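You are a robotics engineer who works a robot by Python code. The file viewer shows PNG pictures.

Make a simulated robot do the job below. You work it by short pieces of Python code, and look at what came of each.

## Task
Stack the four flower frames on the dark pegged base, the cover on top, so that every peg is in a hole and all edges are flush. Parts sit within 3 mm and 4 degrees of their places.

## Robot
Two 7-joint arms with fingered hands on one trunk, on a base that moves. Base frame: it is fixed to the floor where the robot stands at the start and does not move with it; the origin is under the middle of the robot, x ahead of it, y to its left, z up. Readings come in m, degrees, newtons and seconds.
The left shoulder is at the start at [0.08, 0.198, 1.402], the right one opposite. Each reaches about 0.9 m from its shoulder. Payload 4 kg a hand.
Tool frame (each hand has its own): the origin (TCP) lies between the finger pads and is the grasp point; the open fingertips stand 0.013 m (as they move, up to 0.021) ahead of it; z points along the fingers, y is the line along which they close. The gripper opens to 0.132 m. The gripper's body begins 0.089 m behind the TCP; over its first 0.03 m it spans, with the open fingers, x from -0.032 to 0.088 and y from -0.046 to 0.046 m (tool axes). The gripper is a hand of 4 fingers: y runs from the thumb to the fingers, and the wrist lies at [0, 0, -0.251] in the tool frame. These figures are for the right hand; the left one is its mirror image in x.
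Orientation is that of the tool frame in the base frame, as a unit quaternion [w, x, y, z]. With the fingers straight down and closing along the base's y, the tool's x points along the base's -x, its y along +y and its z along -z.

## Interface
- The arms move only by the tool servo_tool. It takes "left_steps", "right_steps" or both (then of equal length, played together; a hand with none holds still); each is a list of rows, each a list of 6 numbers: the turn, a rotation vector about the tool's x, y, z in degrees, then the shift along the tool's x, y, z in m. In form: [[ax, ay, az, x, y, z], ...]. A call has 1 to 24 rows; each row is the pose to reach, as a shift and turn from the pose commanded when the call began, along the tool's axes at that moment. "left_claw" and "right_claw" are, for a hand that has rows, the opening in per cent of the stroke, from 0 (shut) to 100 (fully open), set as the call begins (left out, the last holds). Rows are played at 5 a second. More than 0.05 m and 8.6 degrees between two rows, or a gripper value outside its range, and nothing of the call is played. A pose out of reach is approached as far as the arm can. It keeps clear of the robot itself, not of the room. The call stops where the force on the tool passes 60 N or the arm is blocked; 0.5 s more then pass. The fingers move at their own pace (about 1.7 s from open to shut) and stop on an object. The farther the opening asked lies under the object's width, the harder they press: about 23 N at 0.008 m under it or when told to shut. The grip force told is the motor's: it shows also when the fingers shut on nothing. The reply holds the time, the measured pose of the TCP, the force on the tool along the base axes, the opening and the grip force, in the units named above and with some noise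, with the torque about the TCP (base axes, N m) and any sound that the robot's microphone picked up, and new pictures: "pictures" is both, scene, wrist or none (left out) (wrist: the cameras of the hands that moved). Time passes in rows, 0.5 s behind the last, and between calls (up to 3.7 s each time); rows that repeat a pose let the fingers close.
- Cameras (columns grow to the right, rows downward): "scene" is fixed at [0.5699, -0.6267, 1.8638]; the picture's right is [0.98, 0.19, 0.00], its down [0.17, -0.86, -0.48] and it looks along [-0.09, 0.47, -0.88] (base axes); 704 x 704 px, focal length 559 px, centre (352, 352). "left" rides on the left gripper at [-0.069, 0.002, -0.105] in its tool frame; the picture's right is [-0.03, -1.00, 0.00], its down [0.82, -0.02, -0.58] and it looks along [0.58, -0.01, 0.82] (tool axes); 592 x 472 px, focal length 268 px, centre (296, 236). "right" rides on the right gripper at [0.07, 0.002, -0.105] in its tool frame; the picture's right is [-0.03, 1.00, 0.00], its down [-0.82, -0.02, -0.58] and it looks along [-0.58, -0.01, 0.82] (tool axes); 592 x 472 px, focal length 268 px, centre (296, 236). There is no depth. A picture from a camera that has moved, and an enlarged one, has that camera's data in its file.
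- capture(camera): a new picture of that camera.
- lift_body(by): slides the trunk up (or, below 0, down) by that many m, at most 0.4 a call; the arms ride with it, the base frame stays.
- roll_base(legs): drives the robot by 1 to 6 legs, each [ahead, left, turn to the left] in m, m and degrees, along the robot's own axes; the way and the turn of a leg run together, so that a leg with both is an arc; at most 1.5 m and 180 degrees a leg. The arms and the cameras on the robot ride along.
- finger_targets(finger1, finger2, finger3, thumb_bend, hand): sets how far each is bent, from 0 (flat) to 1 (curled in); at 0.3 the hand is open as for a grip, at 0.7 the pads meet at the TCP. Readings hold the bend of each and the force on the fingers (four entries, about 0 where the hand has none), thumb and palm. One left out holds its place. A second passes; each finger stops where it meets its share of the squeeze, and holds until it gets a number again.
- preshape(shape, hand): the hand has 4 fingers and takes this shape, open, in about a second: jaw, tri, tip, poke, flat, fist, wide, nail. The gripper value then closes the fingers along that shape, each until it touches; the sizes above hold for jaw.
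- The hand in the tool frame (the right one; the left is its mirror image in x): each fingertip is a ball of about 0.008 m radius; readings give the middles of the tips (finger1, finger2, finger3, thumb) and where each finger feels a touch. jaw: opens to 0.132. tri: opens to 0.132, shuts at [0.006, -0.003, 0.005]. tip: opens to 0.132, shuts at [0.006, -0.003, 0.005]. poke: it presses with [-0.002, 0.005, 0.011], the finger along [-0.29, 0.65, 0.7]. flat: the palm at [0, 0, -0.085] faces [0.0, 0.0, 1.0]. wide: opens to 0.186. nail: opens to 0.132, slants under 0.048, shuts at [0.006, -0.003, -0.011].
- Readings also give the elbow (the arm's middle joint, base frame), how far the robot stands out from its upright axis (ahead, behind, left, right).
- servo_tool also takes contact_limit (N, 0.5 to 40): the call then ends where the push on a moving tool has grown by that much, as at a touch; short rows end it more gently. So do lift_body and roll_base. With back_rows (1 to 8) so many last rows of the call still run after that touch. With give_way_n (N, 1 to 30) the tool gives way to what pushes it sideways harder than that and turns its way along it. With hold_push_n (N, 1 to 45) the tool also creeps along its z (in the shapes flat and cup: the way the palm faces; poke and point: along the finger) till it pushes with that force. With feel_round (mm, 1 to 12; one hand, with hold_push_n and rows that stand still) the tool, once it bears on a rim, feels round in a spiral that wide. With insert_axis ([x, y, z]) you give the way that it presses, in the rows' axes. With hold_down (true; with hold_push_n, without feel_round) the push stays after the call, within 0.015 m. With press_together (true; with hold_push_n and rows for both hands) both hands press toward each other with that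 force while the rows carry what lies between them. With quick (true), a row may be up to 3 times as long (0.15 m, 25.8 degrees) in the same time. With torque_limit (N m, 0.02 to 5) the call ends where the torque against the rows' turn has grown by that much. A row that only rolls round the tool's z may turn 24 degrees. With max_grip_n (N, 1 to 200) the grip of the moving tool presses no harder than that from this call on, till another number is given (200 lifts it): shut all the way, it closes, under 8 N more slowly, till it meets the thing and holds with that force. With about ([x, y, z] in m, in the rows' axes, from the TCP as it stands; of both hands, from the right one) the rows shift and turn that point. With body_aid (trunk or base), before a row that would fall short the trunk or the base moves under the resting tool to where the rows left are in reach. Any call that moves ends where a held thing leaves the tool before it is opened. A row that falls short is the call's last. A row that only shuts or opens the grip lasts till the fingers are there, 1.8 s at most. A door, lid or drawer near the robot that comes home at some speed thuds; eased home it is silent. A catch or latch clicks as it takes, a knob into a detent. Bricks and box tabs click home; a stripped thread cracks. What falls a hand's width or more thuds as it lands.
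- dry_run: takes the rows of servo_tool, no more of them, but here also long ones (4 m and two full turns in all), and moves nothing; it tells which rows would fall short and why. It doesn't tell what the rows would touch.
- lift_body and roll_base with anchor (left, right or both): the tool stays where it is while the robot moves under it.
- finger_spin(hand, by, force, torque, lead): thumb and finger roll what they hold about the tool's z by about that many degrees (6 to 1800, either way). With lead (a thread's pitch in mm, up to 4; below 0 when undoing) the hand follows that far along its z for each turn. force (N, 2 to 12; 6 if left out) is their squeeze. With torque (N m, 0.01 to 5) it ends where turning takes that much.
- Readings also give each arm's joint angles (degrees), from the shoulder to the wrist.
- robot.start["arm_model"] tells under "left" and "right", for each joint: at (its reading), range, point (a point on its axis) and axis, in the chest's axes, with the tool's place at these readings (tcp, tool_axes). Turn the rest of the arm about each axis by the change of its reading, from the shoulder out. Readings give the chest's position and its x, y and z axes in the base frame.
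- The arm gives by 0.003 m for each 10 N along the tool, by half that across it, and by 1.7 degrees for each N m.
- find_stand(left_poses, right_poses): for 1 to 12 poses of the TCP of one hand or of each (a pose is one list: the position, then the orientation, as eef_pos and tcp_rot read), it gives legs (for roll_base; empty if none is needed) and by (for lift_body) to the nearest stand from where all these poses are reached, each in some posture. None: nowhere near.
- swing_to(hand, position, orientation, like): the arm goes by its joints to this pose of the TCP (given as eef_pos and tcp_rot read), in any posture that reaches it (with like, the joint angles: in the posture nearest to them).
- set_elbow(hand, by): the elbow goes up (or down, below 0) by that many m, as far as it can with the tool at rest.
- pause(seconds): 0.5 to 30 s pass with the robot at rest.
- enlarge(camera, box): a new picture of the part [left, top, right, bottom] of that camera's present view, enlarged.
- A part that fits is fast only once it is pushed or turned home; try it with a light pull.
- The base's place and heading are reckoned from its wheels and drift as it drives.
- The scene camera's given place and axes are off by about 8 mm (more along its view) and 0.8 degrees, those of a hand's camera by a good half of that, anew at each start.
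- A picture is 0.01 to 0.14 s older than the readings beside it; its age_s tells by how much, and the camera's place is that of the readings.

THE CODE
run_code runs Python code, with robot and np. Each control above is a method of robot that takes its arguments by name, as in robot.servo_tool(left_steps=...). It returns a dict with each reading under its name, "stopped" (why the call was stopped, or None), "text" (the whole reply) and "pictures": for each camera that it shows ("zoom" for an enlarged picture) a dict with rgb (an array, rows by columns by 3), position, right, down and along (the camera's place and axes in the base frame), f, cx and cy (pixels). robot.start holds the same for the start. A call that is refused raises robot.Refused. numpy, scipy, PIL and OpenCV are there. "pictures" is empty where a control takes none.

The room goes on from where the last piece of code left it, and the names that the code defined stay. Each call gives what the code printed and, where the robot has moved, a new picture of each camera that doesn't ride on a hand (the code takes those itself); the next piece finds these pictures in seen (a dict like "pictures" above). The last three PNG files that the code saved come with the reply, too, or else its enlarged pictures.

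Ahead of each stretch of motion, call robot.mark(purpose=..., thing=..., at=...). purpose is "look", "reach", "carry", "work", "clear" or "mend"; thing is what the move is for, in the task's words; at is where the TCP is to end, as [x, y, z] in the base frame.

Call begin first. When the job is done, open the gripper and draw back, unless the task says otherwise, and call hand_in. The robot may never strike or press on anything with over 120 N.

Request:
begin()

```text
The code runs in /workdir/runs/start0.
clock: 0.0
left_eef_pos: [0.5584, 0.0439, 0.9862]
left_tcp_rot: [-0.001, 0.0, 1.0, 0.001]
left_contact_force: [-0.3, -0.7, 0.5]
left_ft_torque: [0.01, -0.02, -0.01]
left_grip_width: 0.1319
left_gripper_force: 0.1
left_shape: jaw
left_bend: [0.3, 0.3, 0.3, 0.3]
left_finger forces: [0.1, 0.0, 0.0, 0.1, 0.0, 0.1]
left_fingertips: [[-0.0178, 0.0735, 0.0052], [0.0182, 0.0745, 0.005], [0.0178, -0.0739, 0.0051], [-0.0182, -0.0742, 0.0048]]
left_joint angles: [-17.9, 29.2, 6.6, 79.7, 113.8, 155.1, -138.4]
left_elbow: [0.2797, 0.1332, 1.1393]
right_eef_pos: [0.243, -0.4396, 1.0289]
right_tcp_rot: [-0.001, 0.001, 1.0, 0.0]
right_contact_force: [-0.4, 0.3, -0.8]
right_ft_torque: [0.02, 0.05, 0.01]
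right_grip_width: 0.1319
right_gripper_force: 0.1
right_shape: jaw
right_bend: [0.3, 0.3, 0.3, 0.3]
right_finger forces: [0.0, 0.1, 0.0, 0.1, 0.0, 0.0]
right_fingertips: [[0.0178, 0.0743, 0.0056], [-0.018, 0.0744, 0.0047], [-0.0189, -0.0736, 0.0055], [0.018, -0.074, 0.0051]]
right_joint angles: [56.3, -48.4, 84.3, 81.2, 109.4, 160.1, -36.9]
right_elbow: [0.0797, -0.1973, 1.1738]
trunk travel left (down, up): [-0.811, 0.029]
robot x, y, heading: [-0.0004, -0.0014, 0.3]
stands out: [0.653, 0.275, 0.282, 0.523]
chest position: [0.0022, -0.0012, 1.4019]
chest axes: [[1.0, 0.0, -0.0018], [0.0, 1.0, 0.0008], [0.0018, -0.0008, 1.0]]
at 0 s; pictures: scene
```

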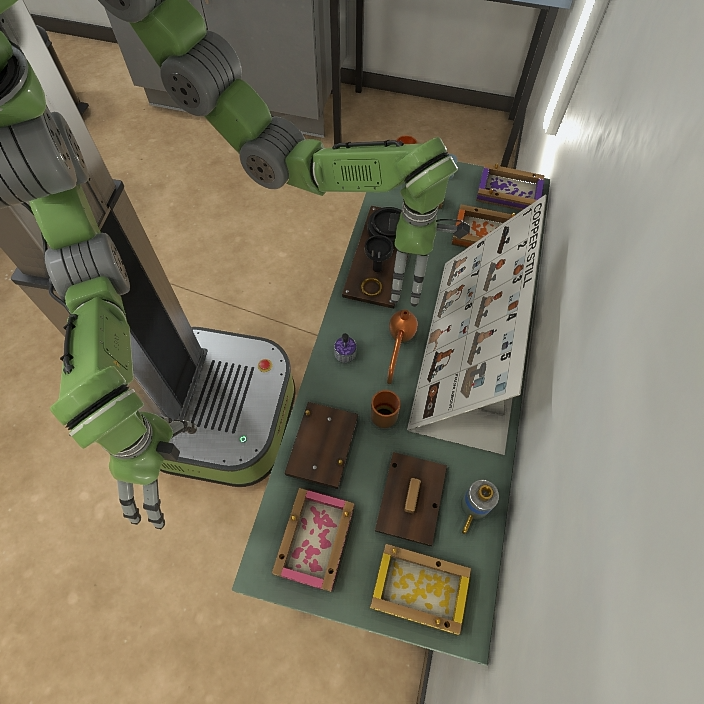

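```python
from PIL import Image
import os, json
def save(p, name, scale=1):
    im = Image.fromarray(np.asarray(p['rgb']).astype(np.uint8))
    if scale!=1: im = im.resize((int(im.width*scale), int(im.height*scale)), Image.LANCZOS)
    im.save(name)
print(robot.start.keys())
print(robot.start['arm_model'])
z1 = robot.enlarge(camera='scene', box=[250,380,510,640])['pictures']['zoom']; save(z1,'z1.png')
z2 = robot.enlarge(camera='scene', box=[330,110,570,350])['pictures']['zoom']; save(z2,'z2.png')
z3 = robot.enlarge(camera='scene', box=[380,190,600,450])['pictures']['zoom']; save(z3,'z3.png')
print({k:v for k,v in z1.items() if k!='rgb'}, z1['rgb'].shape)
```

```text
dict_keys(['stopped', 'text', 'clock', 'left_eef_pos', 'left_tcp_rot', 'left_contact_force', 'left_ft_torque', 'left_grip_width', 'left_gripper_force', 'left_shape', 'left_bend', 'left_finger forces', 'left_fingertips', 'left_joint angles', 'left_elbow', 'right_eef_pos', 'right_tcp_rot', 'right_contact_force', 'right_ft_torque', 'right_grip_width', 'right_gripper_force', 'right_shape', 'right_bend', 'right_finger forces', 'right_fingertips', 'right_joint angles', 'right_elbow', 'trunk travel left (down, up)', 'robot x, y, heading', 'stands out', 'chest position', 'chest axes', 'pictures', 'arm_model'])
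{'left': {'at': [-17.86, 29.17, 6.62, 79.73, 113.77, 155.13, -138.35], 'range': [[-107.0, 107.0], [-66.0, 124.0], [-26.0, 95.0], [2.0, 147.0], [-164.0, 164.0], [-164.0, 164.0], [-172.0, 172.0]], 'point': [[0.0773, 0.1987, 0.1002], [0.0775, 0.1987, 0.0001], [0.1557, 0.1734, -0.1464], [0.2772, 0.1343, -0.2613], [0.3758, 0.1025, -0.2515], [0.5539, 0.0452, -0.1617], [0.554, 0.0451, -0.2317]], 'axis': [[-0.0018, 0.0008, 1.0], [-0.3066, -0.9518, 0.0002], [-0.3066, -0.9518, 0.0002], [-0.3066, -0.9518, 0.0002], [-0.8582, 0.2764, -0.4326], [-0.6485, 0.5758, 0.498], [-0.0027, 0.0008, 1.0]], 'slides': [False, False, False, False, False, False, False], 'tcp': [0.5545, 0.045, -0.4131], 'tool_axes': [[-1.0, -0.0001, -0.0027], [-0.0001, 1.0, -0.0008], [0.0027, -0.0008, -1.0]]}, 'right': {'at': [56.28, -48.39, 84.32, 81.16, 109.4, 160.06, -36.9], 'range': [[-107.0, 107.0], [-66.0, 124.0], [-26.0, 95.0], [2.0, 147.0], [-164.0, 164.0], [-164.0, 164.0], [-172.0, 172.0]], 'point': [[0.0773, -0.1963, 0.1005], [0.0775, -0.1964, 0.0004], [0.008, -0.092, -0.1113], [0.0791, -0.1984, -0.2259], [0.1364, -0.2843, -0.2134], [0.2388, -0.4379, -0.1186], [0.239, -0.438, -0.1886]], 'axis': [[0.0018, -0.0008, -1.0], [-0.8318, -0.5551, -0.001], [-0.8318, -0.5551, -0.001], [-0.8318, -0.5551, -0.001], [0.4934, -0.7402, 0.4568], [0.6938, -0.5205, -0.4978], [0.0027, -0.001, -1.0]], 'slides': [False, False, False, False, False, False, False], 'tcp': [0.2394, -0.4381, -0.3699], 'tool_axes': [[-1.0, 0.0, -0.0026], [0.0, 1.0, -0.001], [0.0027, -0.001, -1.0]]}}
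{'position': array([ 0.5699, -0.6267,  1.8638]), 'right': array([0.9818, 0.19  , 0.    ]), 'down': array([ 0.1669, -0.8625, -0.4777]), 'along': array([-0.0908,  0.469 , -0.8785]), 'f': 1513.9, 'cx': 276.2, 'cy': -75.8, 'age_s': 0.021} (704, 704, 3)
at 0 s; pictures: z1.png, z2.png, z3.png
```

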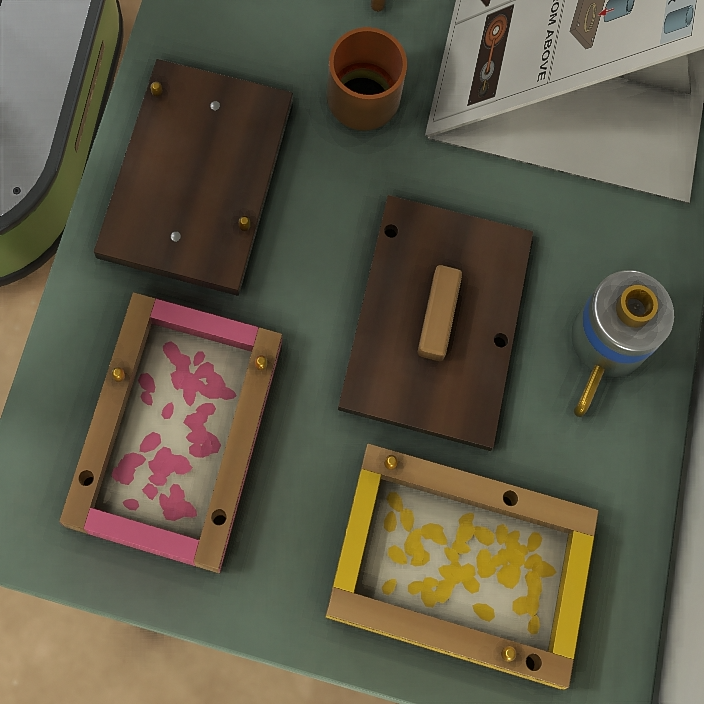

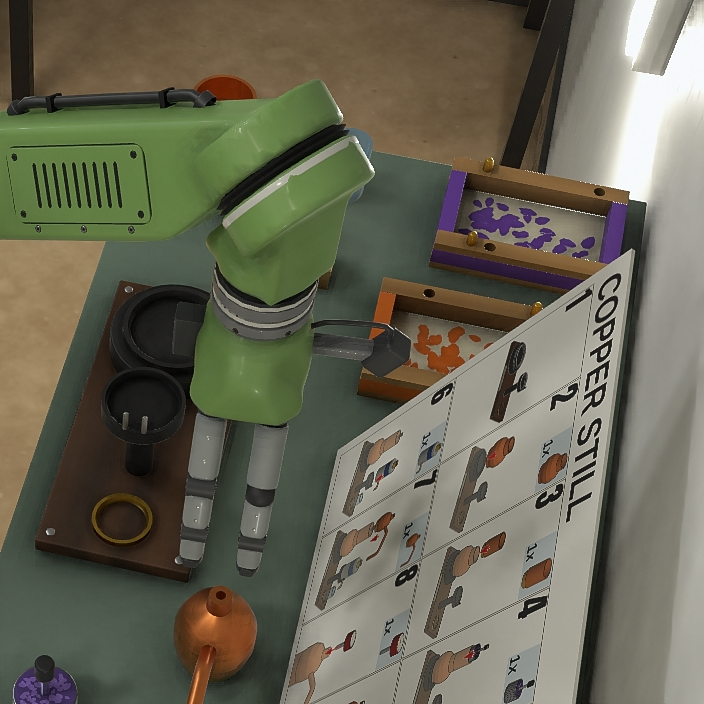

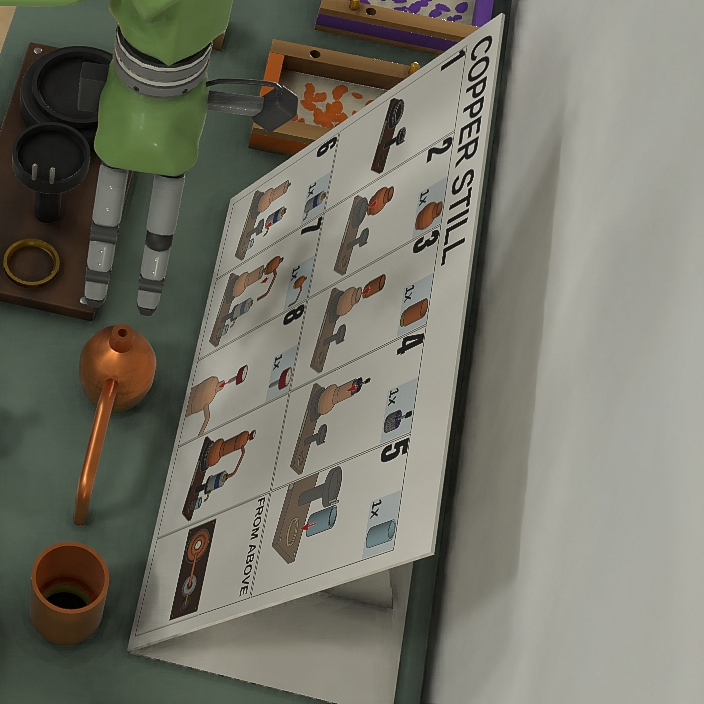

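```python
Z={}
def zoom(name, box, cam='scene'):
    p = robot.enlarge(camera=cam, box=box)['pictures']['zoom']; Z[name]=p; save(p,name+'.png'); return p
zoom('base',[272,392,372,492])
zoom('pink',[258,482,372,596])
zoom('yellow',[364,532,480,648])
```

```text
at 0 s; pictures: base.png, pink.png, yellow.png
```

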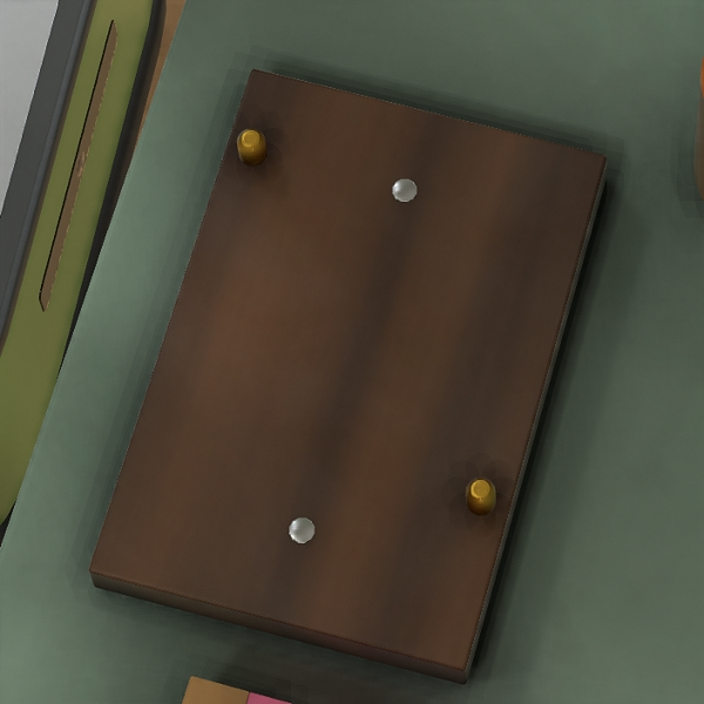

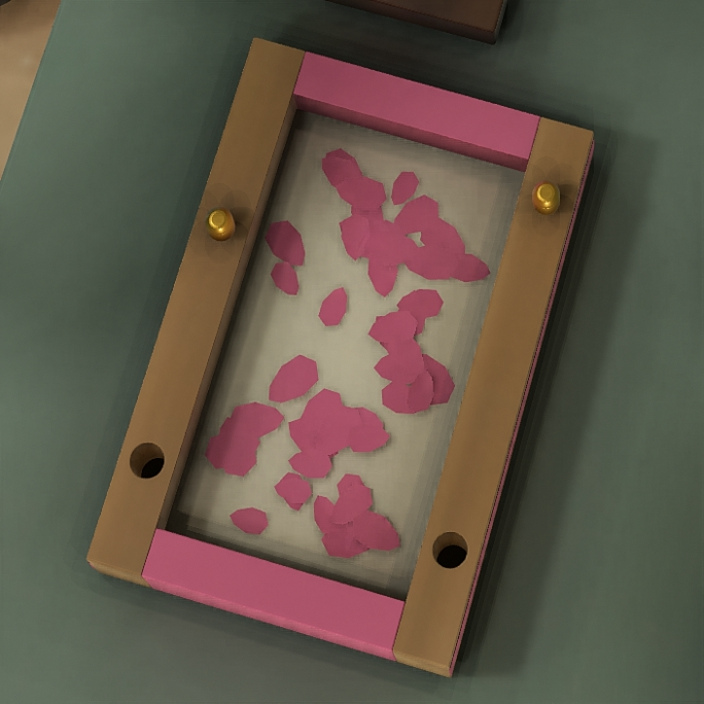

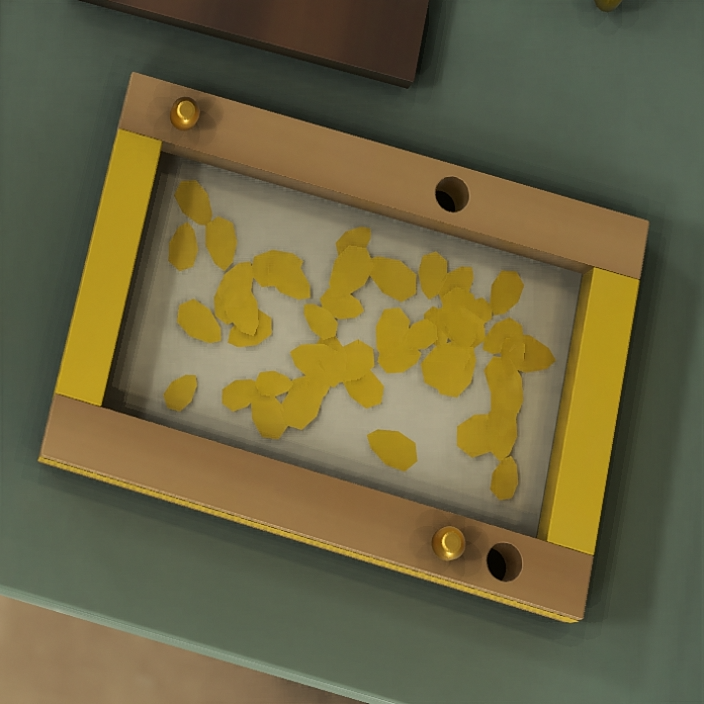

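```python
zoom('cover',[360,444,464,548])
zoom('far',[440,150,556,266])
L0=robot.capture(camera='left')['pictures']['left']; save(L0,'L0.png',1.5)
print({k:v for k,v in L0.items() if k!='rgb'})
```

```text
{'position': array([0.6285, 0.0442, 1.0904]), 'right': array([ 0.0261, -0.9997, -0.0011]), 'down': array([-0.8153, -0.0219,  0.5786]), 'along': array([-0.5785, -0.0143, -0.8156]), 'f': 267.9, 'cx': 296.0, 'cy': 236.0, 'age_s': 0.025}
at 0 s; pictures: cover.png, far.png, L0.png
```

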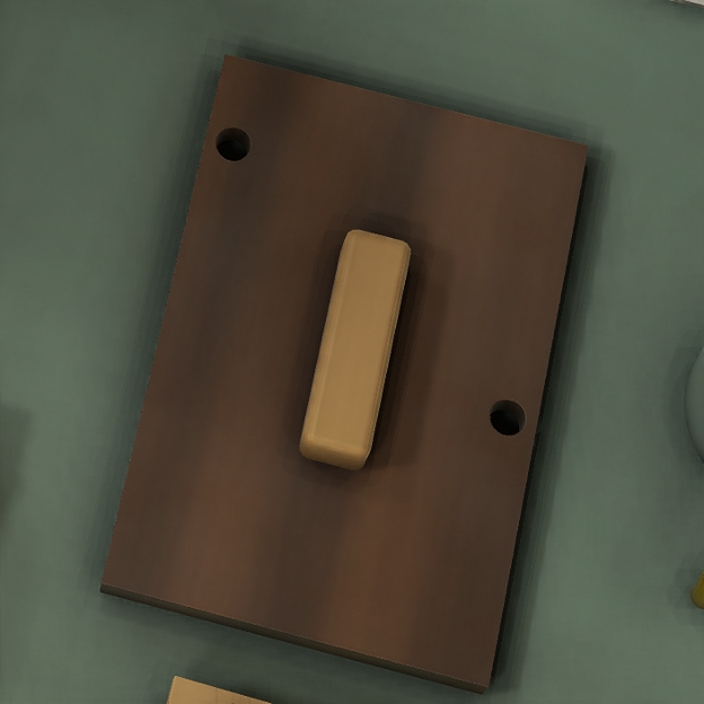

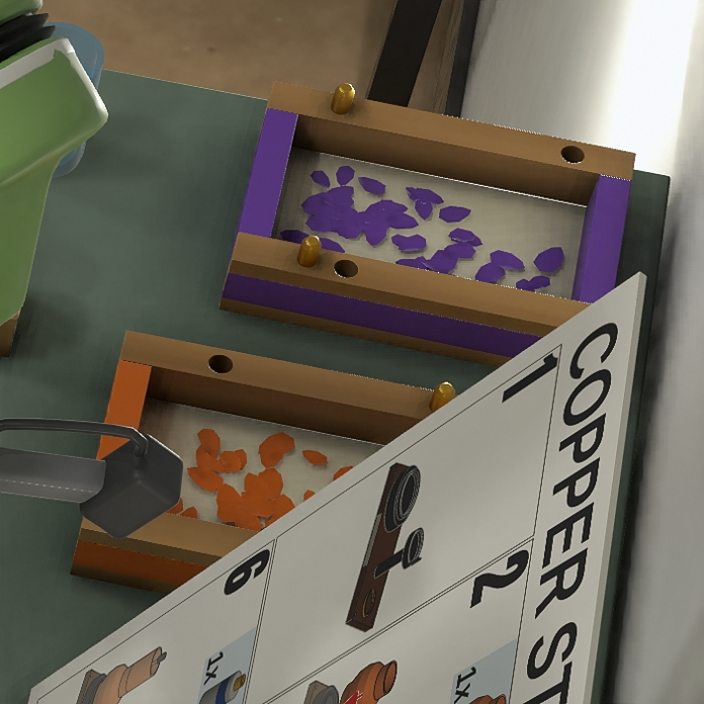

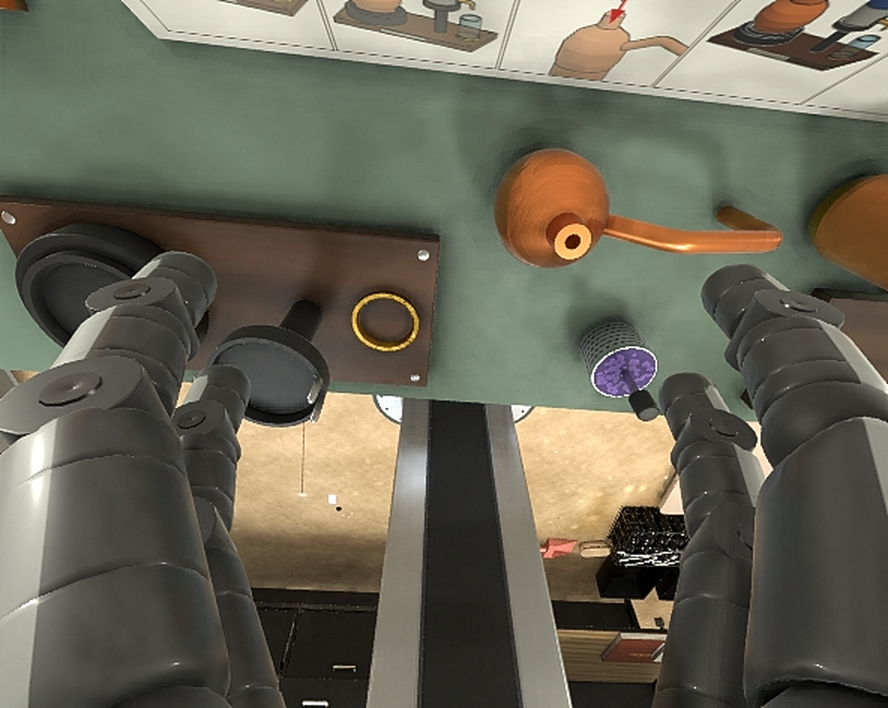

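```python
R0=robot.capture(camera='right')['pictures']['right']; save(R0,'R0.png',1.5)
print({k:v for k,v in R0.items() if k!='rgb'})
S0=robot.capture(camera='scene')['pictures']['scene']; save(S0,'S0.png',2)
zoom('mid',[320,250,440,370])
print(robot.start['text'])
```

```text
{'position': array([ 0.1742, -0.4362,  1.1356]), 'right': array([ 2.630e-02,  9.997e-01, -4.000e-04]), 'down': array([ 0.817 , -0.0212,  0.5762]), 'along': array([ 0.5759, -0.0155, -0.8174]), 'f': 267.9, 'cx': 296.0, 'cy': 236.0, 'age_s': 0.044}
clock: 0.0
left_eef_pos: [0.5584, 0.0439, 0.9862]
left_tcp_rot: [-0.001, 0.0, 1.0, 0.001]
left_contact_force: [-0.3, -0.7, 0.5]
left_ft_torque: [0.01, -0.02, -0.01]
left_grip_width: 0.1319
left_gripper_force: 0.1
left_shape: jaw
left_bend: [0.3, 0.3, 0.3, 0.3]
left_finger forces: [0.1, 0.0, 0.0, 0.1, 0.0, 0.1]
left_fingertips: [[-0.0178, 0.0735, 0.0052], [0.0182, 0.0745, 0.005], [0.0178, -0.0739, 0.0051], [-0.0182, -0.0742, 0.0048]]
left_joint angles: [-17.9, 29.2, 6.6, 79.7, 113.8, 155.1, -138.4]
left_elbow: [0.2797, 0.1332, 1.1393]
right_eef_pos: [0.243, -0.4396, 1.0289]
right_tcp_rot: [-0.001, 0.001, 1.0, 0.0]
right_contact_force: [-0.4, 0.3, -0.8]
right_ft_torque: [0.02, 0.05, 0.01]
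right_grip_width: 0.1319
right_gripper_force: 0.1
right_shape: jaw
right_bend: [0.3, 0.3, 0.3, 0.3]
right_finger forces: [0.0, 0.1, 0.0, 0.1, 0.0, 0.0]
right_fingertips: [[0.0178, 0.0743, 0.0056], [-0.018, 0.0744, 0.0047], [-0.0189, -0.0736, 0.0055], [0.018, -0.074, 0.0051]]
right_joint angles: [56.3, -48.4, 84.3, 81.2, 109.4, 160.1, -36.9]
right_elbow: [0.0797, -0.1973, 1.1738]
trunk travel left (down, up): [-0.811, 0.029]
robot x, y, heading: [-0.0004, -0.0014, 0.3]
stands out: [0.653, 0.275, 0.282, 0.523]
chest position: [0.0022, -0.0012, 1.4019]
chest axes: [[1.0, 0.0, -0.0018], [0.0, 1.0, 0.0008], [0.0018, -0.0008, 1.0]]
at 0 s; pictures: R0.png, S0.png, mid.png
```

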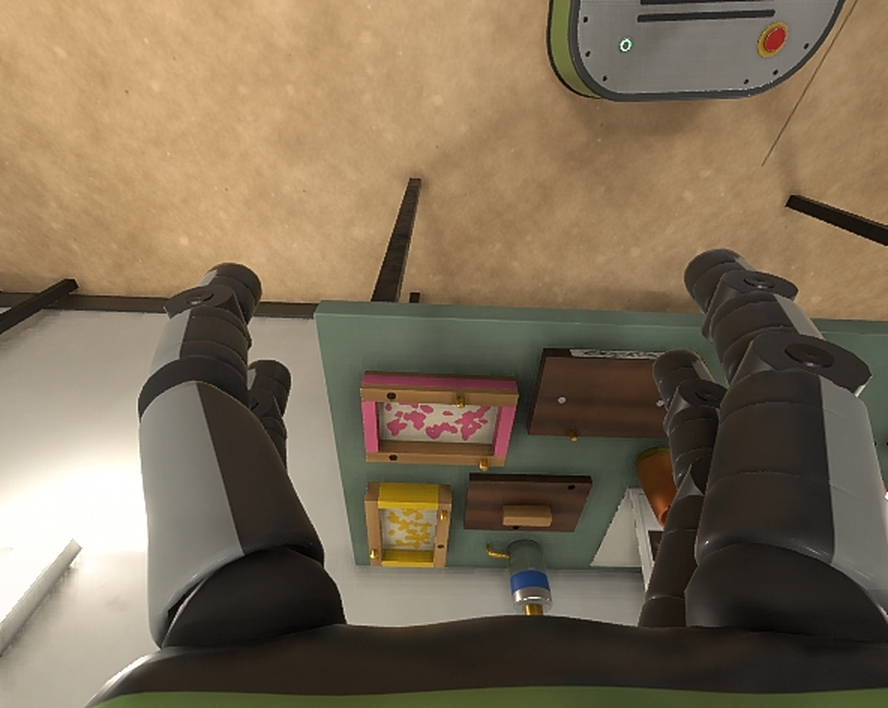

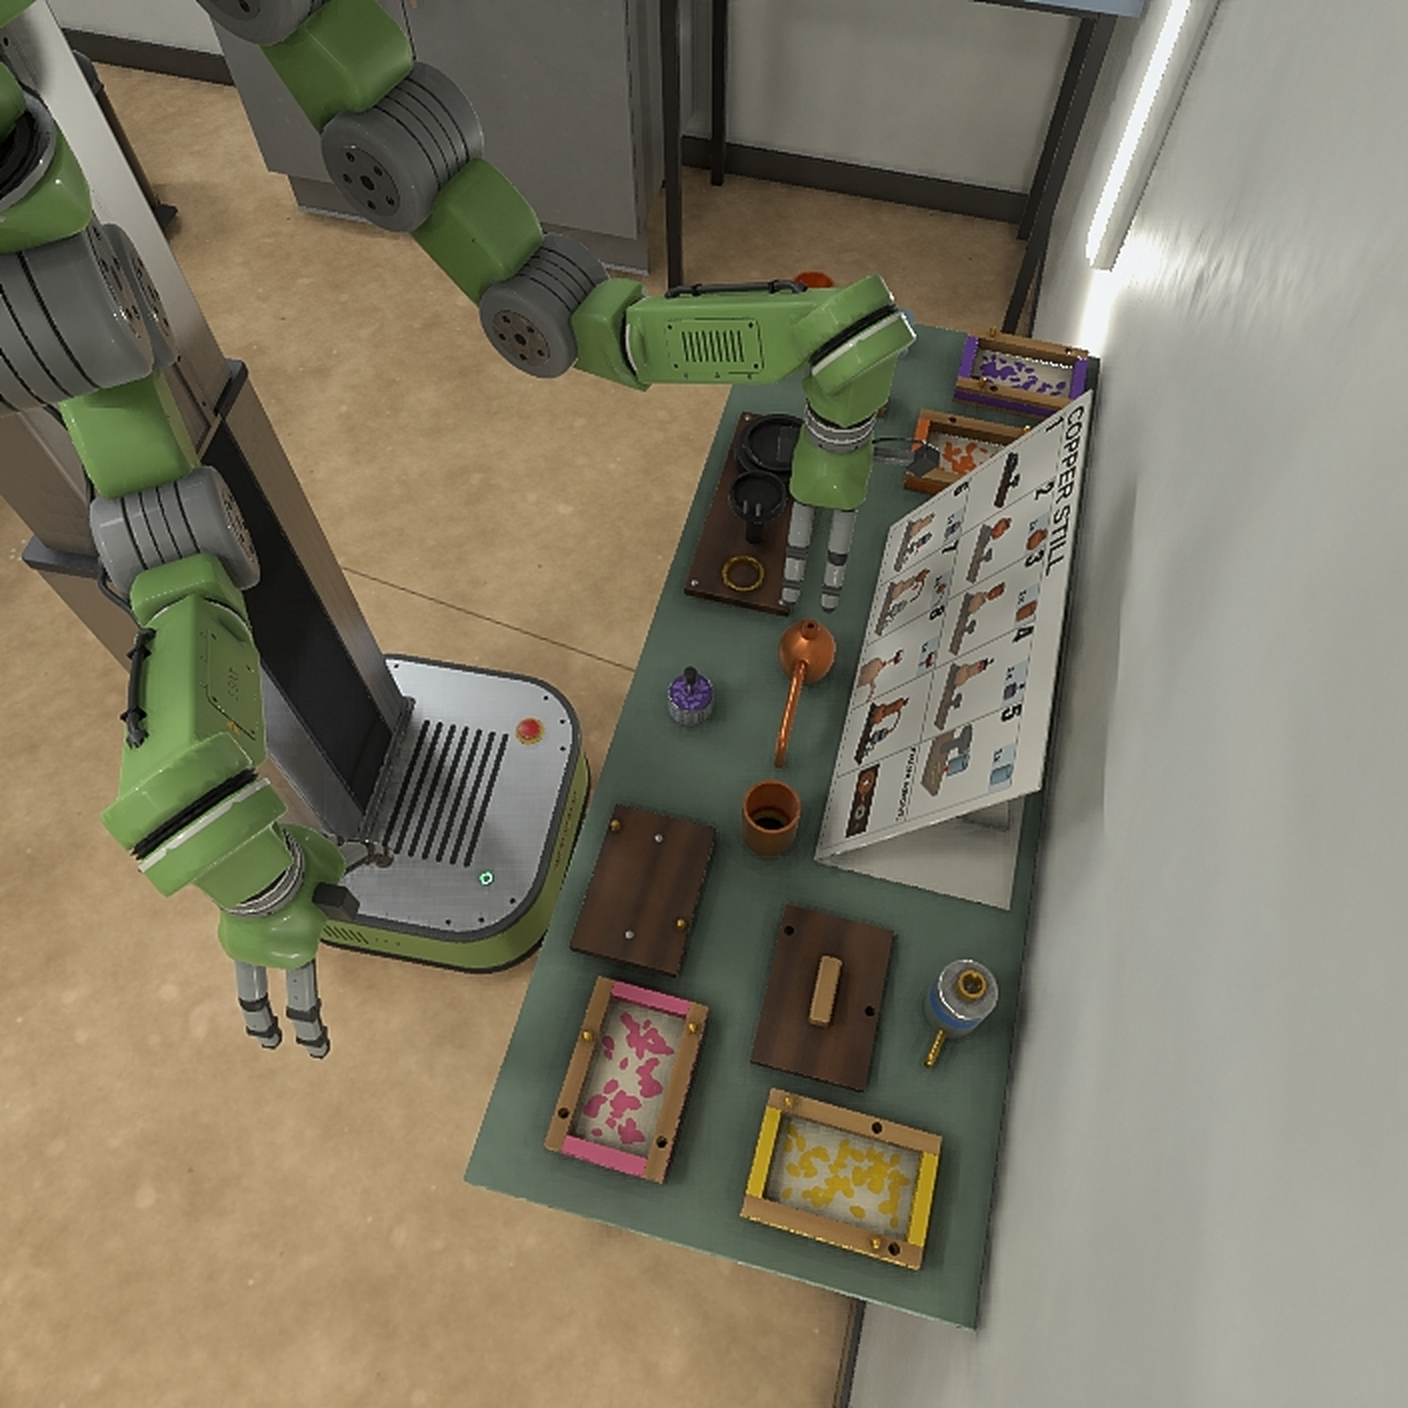

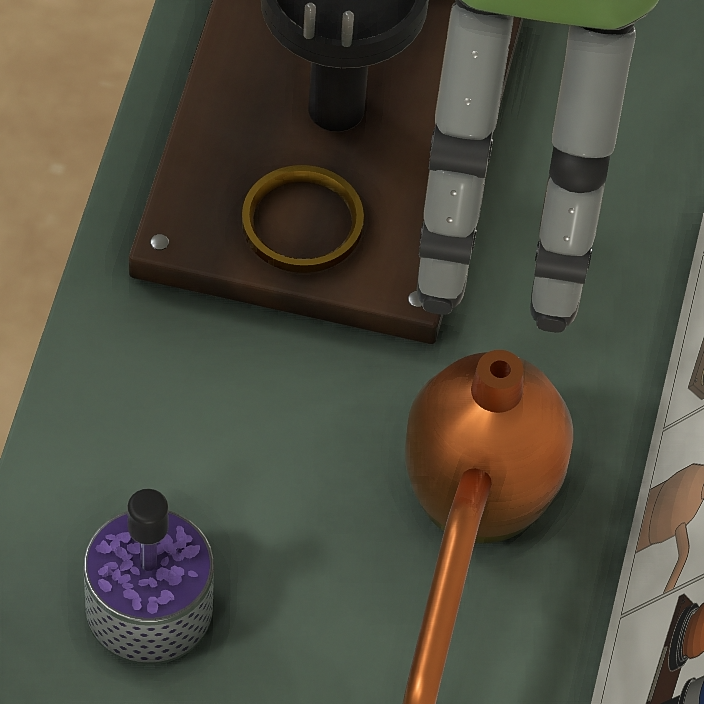

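```python
zoom('r1',[230,215,360,345],'right')
zoom('r2',[335,215,465,345],'right')
zoom('r3',[230,295,400,425],'right')
for n in ['r1','r2','r3']: print({k:v for k,v in Z[n].items() if k!='rgb'}, Z[n]['rgb'].shape)
```

```text
{'position': array([ 0.1742, -0.4362,  1.1356]), 'right': array([ 2.630e-02,  9.997e-01, -4.000e-04]), 'down': array([ 0.817 , -0.0212,  0.5762]), 'along': array([ 0.5759, -0.0155, -0.8174]), 'f': 972.7, 'cx': 299.6, 'cy': 76.2, 'age_s': 0.044} (472, 592, 3)
{'position': array([ 0.1742, -0.4362,  1.1356]), 'right': array([ 2.630e-02,  9.997e-01, -4.000e-04]), 'down': array([ 0.817 , -0.0212,  0.5762]), 'along': array([ 0.5759, -0.0155, -0.8174]), 'f': 972.7, 'cx': -81.6, 'cy': 76.2, 'age_s': 0.044} (472, 592, 3)
{'position': array([ 0.1742, -0.4362,  1.1356]), 'right': array([ 2.630e-02,  9.997e-01, -4.000e-04]), 'down': array([ 0.817 , -0.0212,  0.5762]), 'along': array([ 0.5759, -0.0155, -0.8174]), 'f': 932.9, 'cx': 229.8, 'cy': -195.8, 'age_s': 0.044} (472, 592, 3)
at 0 s; pictures: r1.png, r2.png, r3.png
```

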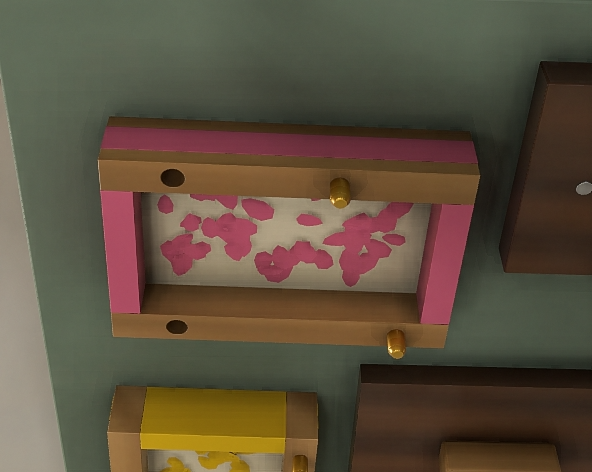

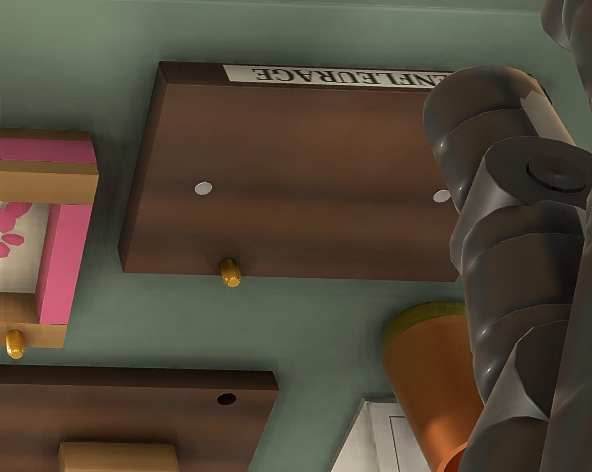

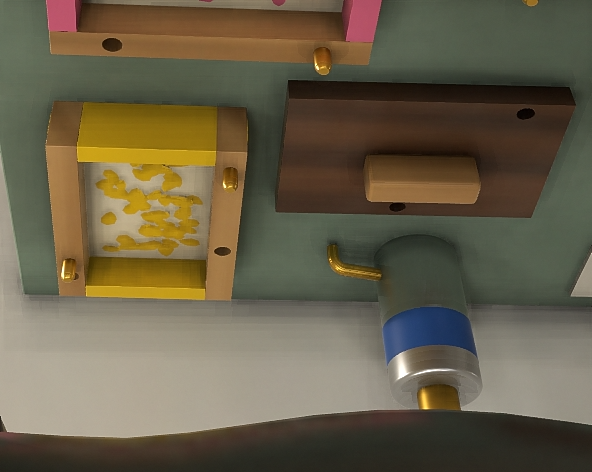

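```python
def ray(p,u,v):
    d = np.array(p['along'])+ (u-p['cx'])/p['f']*np.array(p['right']) + (v-p['cy'])/p['f']*np.array(p['down'])
    return np.array(p['position'],float), d/np.linalg.norm(d)
def tri(*obs):
    A=np.zeros((3,3)); b=np.zeros(3); rs=[]
    for p,u,v in obs:
        o,d=ray(p,u,v); M=np.eye(3)-np.outer(d,d); A+=M; b+=M@o; rs.append((o,d))
    X=np.linalg.solve(A,b)
    return X, [round(float(np.linalg.norm(np.cross(X-o,d))),4) for o,d in rs]
def onz(p,u,v,z):
    o,d=ray(p,u,v); return o+d*(z-o[2])/d[2]
def proj(p,X):
    v=np.array(X)-np.array(p['position']); z=v@np.array(p['along'])
    return np.array([p['cx']+p['f']*(v@np.array(p['right']))/z, p['cy']+p['f']*(v@np.array(p['down']))/z])
np.set_printoptions(precision=4,suppress=True,linewidth=150)
print('pink hole1',tri((Z['pink'],147,460),(Z['r1'],173,178)))
print('pink hole2',tri((Z['pink'],450,550),(Z['r1'],177,327)))
print('pink c --',tri((Z['pink'],88,561),(Z['r1'],99,159)))
print('pink c +-',tri((Z['pink'],450,671),(Z['r1'],112,336)))
print('pink c ++',tri((Z['pink'],593,131),(Z['r1'],444,348)))
print('pink c -+',tri((Z['pink'],254,38),(Z['r1'],479,174)))
print('base screw',tri((Z['base'],301,530),(Z['r2'],203,188)))
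print('base screw2',tri((Z['base'],404,190),(Z['r2'],442,196)))
print('base c --',tri((Z['base'],90,571),(Z['r2'],167,83)))
print('base c +-',tri((Z['base'],466,668),(Z['r2'],124,272)))
print('base peg top',tri((Z['base'],481,489),(Z['r2'],233,280)))
print('cover hole1',tri((Z['cover'],233,144),(Z['r3'],526,114)))
print('cover hole2',tri((Z['cover'],507,417),(Z['r3'],397,207)))
print('yellow hole',tri((Z['yellow'],452,194),(Z['r3'],223,251)))
print('yellow c -+',tri((Z['yellow'],133,72),(Z['r3'],247,152)))
print('yellow c --',tri((Z['yellow'],40,458),(Z['r3'],47,146)))
print('table corner',tri((S0,465/2,1181/2),(R0,314/1.5,318/1.5)))
print('still screw', tri((Z['mid'],159,242),(L0,415/1.5,378/1.5)), tri((Z['mid'],415,299),(L0,423/1.5,255/1.5)))
print('still head top', tri((Z['mid'],500,369),(L0,572/1.5,242/1.5)))
```

```text
pink hole1 (array([ 0.4235, -0.497 ,  0.8468]), [0.0047, 0.0047])
pink hole2 (array([ 0.5114, -0.504 ,  0.8463]), [0.0045, 0.0045])
pink c -- (array([ 0.4143, -0.5254,  0.8451]), [0.005, 0.005])
pink c +- (array([ 0.518 , -0.5342,  0.845 ]), [0.0046, 0.0046])
pink c ++ (array([ 0.5275, -0.3844,  0.8476]), [0.0038, 0.0038])
pink c -+ (array([ 0.4239, -0.377 ,  0.8485]), [0.0037, 0.0037])
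base screw (array([ 0.4417, -0.331 ,  0.8383]), [0.0033, 0.0033])
base screw2 (array([ 0.4482, -0.2324,  0.8392]), [0.0023, 0.0023])
base c -- (array([ 0.3892, -0.352 ,  0.8376]), [0.0035, 0.0035])
base c +- (array([ 0.4924, -0.3579,  0.8355]), [0.0035, 0.0035])
base peg top (array([ 0.4872, -0.3135,  0.8463]), [0.003, 0.003])
cover hole1 (array([ 0.5881, -0.2967,  0.832 ]), [0.0032, 0.0032])
cover hole2 (array([ 0.6729, -0.357 ,  0.8309]), [0.0034, 0.0034])
yellow hole (array([ 0.69  , -0.4578,  0.8458]), [0.0042, 0.0042])
yellow c -+ (array([ 0.5958, -0.4425,  0.8462]), [0.004, 0.004])
yellow c -- (array([ 0.5883, -0.5461,  0.8456]), [0.0054, 0.0054])
table corner (array([ 0.3513, -0.5636,  0.8197]), [0.0055, 0.0055])
still screw (array([0.4264, 0.0639, 0.8427]), [0.0026, 0.0026]) (array([0.5266, 0.0572, 0.8419]), [0.0038, 0.0038])
still head top (array([ 0.5632, -0.0136,  0.9147]), [0.0037, 0.0037])
at 0 s; pictures: none, as the robot has not moved
```

```python
def rectfit(P):
    # P: 4 corners in order around; returns centre, long axis angle
    P=np.array(P)[:,:2]; c=P.mean(0)
    e1=(P[1]-P[0]+P[2]-P[3])/2; e2=(P[3]-P[0]+P[2]-P[1])/2
    return c,e1,e2
def part(name,p,corners,z,holes,pegs,pegh=0.0):
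    P=[onz(p,u,v,z) for u,v in corners]
    c,e1,e2=rectfit(P)
    if np.linalg.norm(e1)<np.linalg.norm(e2): e1,e2=e2,e1
    a=e1/np.linalg.norm(e1)
    if abs(a[1])>abs(a[0]):
        if a[1]<0:a=-a
    elif a[0]<0:a=-a
    b=np.array([-a[1],a[0]])
    print(name,'centre',c,'size',np.linalg.norm(e1).round(4),np.linalg.norm(e2).round(4),'ang',np.degrees(np.arctan2(a[1],a[0])).round(2))
    for t,l,h in (('hole',holes,0),('peg',pegs,pegh)):
        for u,v in l:
            X=onz(p,u,v,z+h)[:2]-c; print('   ',t,np.array([X@a,X@b])*1000)
part('base',Z['base'],[(90,571),(466,668),(606,156),(253,69)],0.837,[],[(250,138),(481,489)],0.010)
part('pink',Z['pink'],[(88,561),(450,671),(593,131),(254,38)],0.846,[(147,460),(450,550)],[(219,218),(546,191)],0.010)
part('yellow',Z['yellow'],[(40,458),(583,620),(649,221),(133,72)],0.846,[(452,194),(504,562)],[(185,108),(450,540)],0.010)
part('cover',Z['cover'],[(101,584),(489,686),(587,145),(225,55)],0.831,[(233,144),(507,417)],[])
# purple: near-right corner is hidden
for nm,pts in (('purple',[(274,82),(635,153),(229,260),(572,154),(346,268)]),('orange',[(126,331),(77,535),(220,364)])):
    for u,v in pts: print(nm,(u,v),onz(Z['far'],u,v,0.846))
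for u,v in [(345,87),(311,239),(444,386)]: print('peg',onz(Z['far'],u,v,0.856))
```

```text
base centre [ 0.4457 -0.2842] size 0.1494 0.1034 ang 86.34
    peg [50.7404 44.517 ]
    peg [-29.9274 -43.8987]
pink centre [ 0.47   -0.4592] size 0.1508 0.1042 ang 85.87
    hole [-45.5103  44.8652]
    hole [-46.1463 -43.584 ]
    peg [21.2043 44.3564]
    peg [ 52.9032 -44.0037]
yellow centre [ 0.6658 -0.5048] size 0.15 0.1047 ang -4.49
    hole [20.1157 44.4353]
    hole [ 51.9225 -44.0168]
    peg [-58.3891  45.2092]
    peg [ 35.6209 -43.4774]
cover centre [ 0.6293 -0.3528] size 0.1499 0.104 ang 86.41
    hole [50.3405 44.0778]
    hole [ -4.9753 -43.9426]
purple (274, 82) [0.693  0.5153 0.846 ]
purple (635, 153) [0.8423 0.5026 0.846 ]
purple (229, 260) [0.683  0.4113 0.846 ]
purple (572, 154) [0.8168 0.4971 0.846 ]
purple (346, 268) [0.7297 0.4159 0.846 ]
orange (126, 331) [0.6459 0.3653 0.846 ]
orange (77, 535) [0.6377 0.2577 0.846 ]
orange (220, 364) [0.6842 0.355  0.846 ]
peg [0.7208 0.5068 0.856 ]
peg [0.7132 0.4187 0.856 ]
peg [0.7699 0.3506 0.856 ]
at 0 s; pictures: none, as the robot has not moved
```

```python
zt=0.818
for nm,(u,v) in dict(tFR=(465/2,1181/2),tBR=(977/2,1329/2),tBL=(1099/2,358/2),tF=(735/2,385/2),eFR=(815/2,860/2),eFL=(890/2,526/2),eBR=(1008/2,907/2),bottle=(958/2,1020/2),cup=(769/2,830/2)).items():
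    print(nm,onz(S0,u,v,zt))
Yt=np.array([np.sin(np.radians(4)),np.cos(np.radians(4)),0])
def onplane(p,u,v,P0,n):
    o,d=ray(p,u,v); return o+d*((P0-o)@n)/(d@n)
print('easel top R',onplane(S0,1040/2,791/2,onz(S0,815/2,860/2,zt),Yt))
print('easel top L',onplane(S0,1091/2,391/2,onz(S0,890/2,526/2,zt),Yt))
print('leg1',onz(R0,415/1.5,180/1.5,0),'leg2',onz(R0,790/1.5,201/1.5,0),'leg3',onz(R0,414/1.5,295/1.5,0))
print('wall base',onz(R0,290/1.5,303/1.5,0),onz(R0,30/1.5,292/1.5,0), onz(S0,850/2,1320/2,0))
print('other table legs',onz(S0,717/2,185/2,0),onz(S0,1025/2,238/2,0),'cab',onz(S0,648/2,275/2,0),onz(S0,297/2,208/2,0))
print('bottle top',tri((z1,638,303),(R0,535/1.5,615/1.5)))
print('cup', onz(z1,368,62,0.90))
for z in (0.15,0.2,0.25,0.3): print(z,onz(R0,700/1.5,98/1.5,z), onz(S0,580/2,800/2,z))
print('red button',tri((S0,529/2,730/2),(R0,773/1.5,39/1.5)))
zoom('back',[300,0,560,200])
zoom('rleg',[420,60,592,232],'right')
```

```text
tFR [ 0.3482 -0.5683  0.818 ]
tBR [ 0.791  -0.5963  0.818 ]
tBL [0.8624 0.5226 0.818 ]
tF [0.4132 0.3882 0.818 ]
eFR [ 0.603 -0.22   0.818]
eFL [0.6298 0.2046 0.818 ]
eBR [ 0.7935 -0.2322  0.818 ]
bottle [ 0.755  -0.3497  0.818 ]
cup [ 0.5532 -0.1972  0.818 ]
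easel top R [ 0.7572 -0.2308  1.074 ]
easel top L [0.7837 0.1939 1.0764]
leg1 [ 0.4086 -0.5197  0.    ] leg2 [0.489  0.4982 0.    ] leg3 [ 0.7458 -0.5458  0.    ]
wall base [ 0.7636 -0.9412  0.    ] [ 0.7042 -1.7426  0.    ] [ 0.781  -0.5962  0.    ]
other table legs [ 0.1248  1.8465 -0.    ] [0.9032 1.7955 0.    ] cab [ 0.023   1.4922 -0.    ] [-0.8901  1.5609  0.    ]
bottle top (array([ 0.7479, -0.3373,  0.9063]), [0.0028, 0.0028])
cup [ 0.5531 -0.2065  0.9   ]
0.15 [0.2342 0.092  0.15  ] [0.2245 0.0701 0.15  ]
0.2 [0.2312 0.0652 0.2   ] [0.2345 0.0498 0.2   ]
0.25 [0.2282 0.0384 0.25  ] [0.2446 0.0295 0.25  ]
0.3 [0.2251 0.0116 0.3   ] [0.2547 0.0092 0.3   ]
red button (array([0.1442, 0.1155, 0.2845]), [0.0022, 0.0022])
at 0 s; pictures: back.png, rleg.png
```

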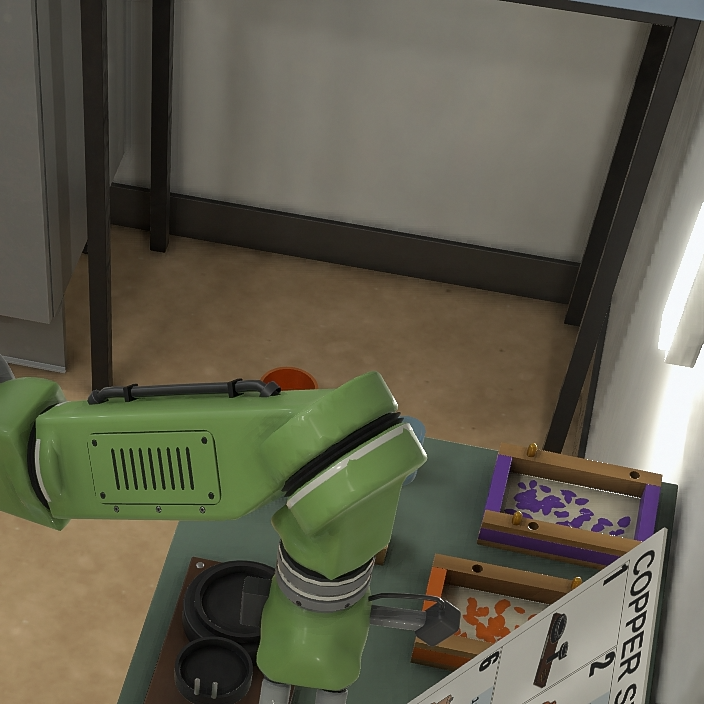

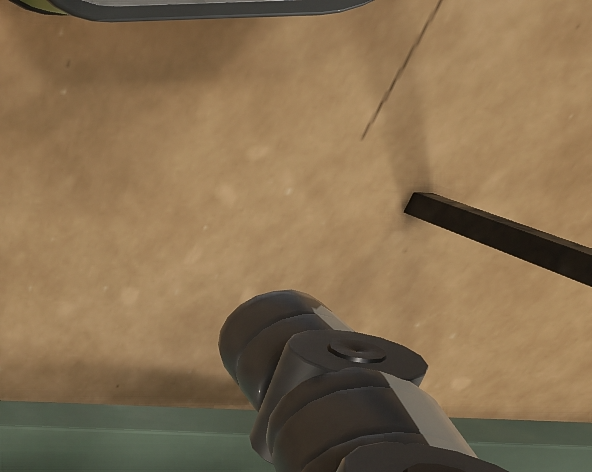

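```python
from scipy.spatial.transform import Rotation as Rot
from scipy.optimize import least_squares
Xt=np.array([np.cos(np.radians(4)),-np.sin(np.radians(4)),0])
print('lamp end',onplane(S0,1103/2,268/2,np.array([0.785,-0.596,0])-0.02*Xt,Xt),onplane(S0,1185/2,0/2,np.array([0.785,-0.596,0])-0.02*Xt,Xt))
AM=robot.start['arm_model']
def fk(h,q,full=False):
    m=AM[h]; R=np.eye(3); t=np.zeros(3); pts=[]
    for i in range(7):
        p=np.array(m['point'][i]); a=np.array(m['axis'][i]); a=a/np.linalg.norm(a)
        pts.append(R@p+t)
        Ri=Rot.from_rotvec(a*np.radians(q[i]-m['at'][i])).as_matrix()
        t=R@(p-Ri@p)+t; R=R@Ri
    P=R@np.array(m['tcp'])+t; T=R@np.array(m['tool_axes']).T
    return (P,T,np.array(pts)) if full else (P,T)
def Rz(a): return Rot.from_euler('z',a,degrees=True).as_matrix()
RD=np.diag([-1.,1,-1])
def down(yaw): return Rz(yaw)@RD     # yaw 0: start orientation
def ik(h,P,T,stand,q0=None):
    # stand = x,y,heading,chest z
    Rs=Rz(stand[2]); Pl=Rs.T@(np.array(P)-np.array([stand[0],stand[1],stand[3]])); Tl=Rs.T@T
    rg=np.array(AM[h]['range']); mid=rg.mean(1); hw=(rg[:,1]-rg[:,0])/2
    def res(q):
        p,t=fk(h,q); return np.r_[(p-Pl)*1000,Rot.from_matrix(t@Tl.T).as_rotvec()*300,0.3*((q-mid)/hw)**3]
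    if q0 is None: q0=AM[h]['at']
    s=least_squares(res,np.clip(q0,rg[:,0]+.1,rg[:,1]-.1),bounds=(rg[:,0],rg[:,1]))
    return s.x, np.linalg.norm(s.fun[:6])
def show(h,nm,P,yaw,stand,q0=None):
    q,e=ik(h,P,down(yaw),stand,q0)
    pts=fk(h,q,True)[2]; el=Rz(stand[2])@pts[3]+np.array([stand[0],stand[1],stand[3]])
    print(h,nm,'err %.1f'%e,np.round(q),'elbow',np.round(el,2)); return q
for st in [(0.12,0.38,-4,1.30),(0.14,0.38,-4,1.32),(0.14,0.33,0,1.30),(0.14,0.25,10,1.30)]:
    print(st)
    q0=[-17,29,6,79,113,150,40]
    show('left','purple',(0.763,0.457,0.835),175,st,q0); show('left','purple up',(0.74,0.457,1.0),175,st,q0)
    q0=[-17,29,6,79,113,150,-100]
    show('right','orange',(0.717,0.305,0.835),-4,st,q0); show('right','orange up',(0.70,0.305,1.0),-4,st,q0)
```

```text
lamp end [0.8511 0.6358 0.8628] [0.8612 0.7802 1.1206]
(0.12, 0.38, -4, 1.3)
left purple err 0.0 [ -8.  39.  10.  47. 140. 119.  57.] elbow [0.46 0.52 1.09]
left purple up err 0.0 [ -8.  26.  59.  27. 121. 146.  39.] elbow [0.45 0.52 1.17]
right orange err 0.0 [-17.  33.  15.  51. 138. 123.  65.] elbow [0.42 0.23 1.07]
right orange up err 0.0 [-18.  23.  63.  27. 121. 147.  48.] elbow [0.41 0.23 1.17]
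(0.14, 0.38, -4, 1.32)
left purple err 0.0 [ -8.  33.  12.  51. 140. 119.  57.] elbow [0.46 0.52 1.09]
left purple up err 0.0 [ -9.  18.  64.  29. 122. 145.  40.] elbow [0.45 0.52 1.17]
right orange err 0.0 [-18.  28.  16.  55. 138. 122.  66.] elbow [0.42 0.23 1.08]
right orange up err 0.0 [-18.  15.  67.  30. 122. 146.  50.] elbow [0.41 0.23 1.17]
(0.14, 0.33, 0, 1.3)
left purple err 0.0 [ -7.  34.  14.  50. 138. 122.  50.] elbow [0.46 0.5  1.08]
left purple up err 0.0 [ -8.  21.  64.  27. 120. 148.  33.] elbow [0.45 0.5  1.17]
right orange err 0.0 [-19.  25.  24.  52. 136. 125.  69.] elbow [0.43 0.21 1.07]
right orange up err 0.0 [-20.  16.  70.  27. 119. 149.  52.] elbow [0.42 0.21 1.16]
(0.14, 0.25, 10, 1.3)
left purple err 0.0 [-10.  46.   6.  41. 143. 113.  48.] elbow [0.46 0.46 1.11]
left purple up err 0.0 [-10.  32.  51.  28. 123. 145.  28.] elbow [0.44 0.46 1.17]
right orange err 0.0 [-17.  23.  27.  51. 136. 126.  76.] elbow [0.44 0.17 1.06]
right orange up err 0.0 [-18.  15.  71.  28. 118. 150.  60.] elbow [0.44 0.17 1.16]
at 0 s; pictures: none, as the robot has not moved
```

```python
W0=np.array([0.785,-0.596,0])
for off in (0,0.02,0.04):
    print(off,'right lamp',onplane(R0,76/1.5,543/1.5,W0-off*Xt,Xt),onplane(R0,0,625/1.5,W0-off*Xt,Xt))
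for z in (0.9,1.0,1.1,1.2): 
    X=onz(S0,1103/2,268/2,z); print(z,X,'from wall',(W0-X)@Xt)
zoom('lamp',[480,0,680,200])
zoom('rlamp',[0,300,140,440],'right')
```

```text
0 right lamp [ 0.7553 -1.0204  0.7966] [ 0.7543 -1.0356  0.9093]
0.02 right lamp [ 0.7366 -1.0015  0.8075] [ 0.7356 -1.0163  0.9165]
0.04 right lamp [ 0.7179 -0.9827  0.8185] [ 0.7169 -0.9969  0.9238]
0.9 [0.8406 0.5889 0.9   ] from wall 0.027154788385890544
1.0 [0.8125 0.4628 1.    ] from wall 0.04637866419840903
1.1 [0.7845 0.3367 1.1   ] from wall 0.06560254001092752
1.2 [0.7564 0.2105 1.2   ] from wall 0.08482641582344604
at 0 s; pictures: lamp.png, rlamp.png
```

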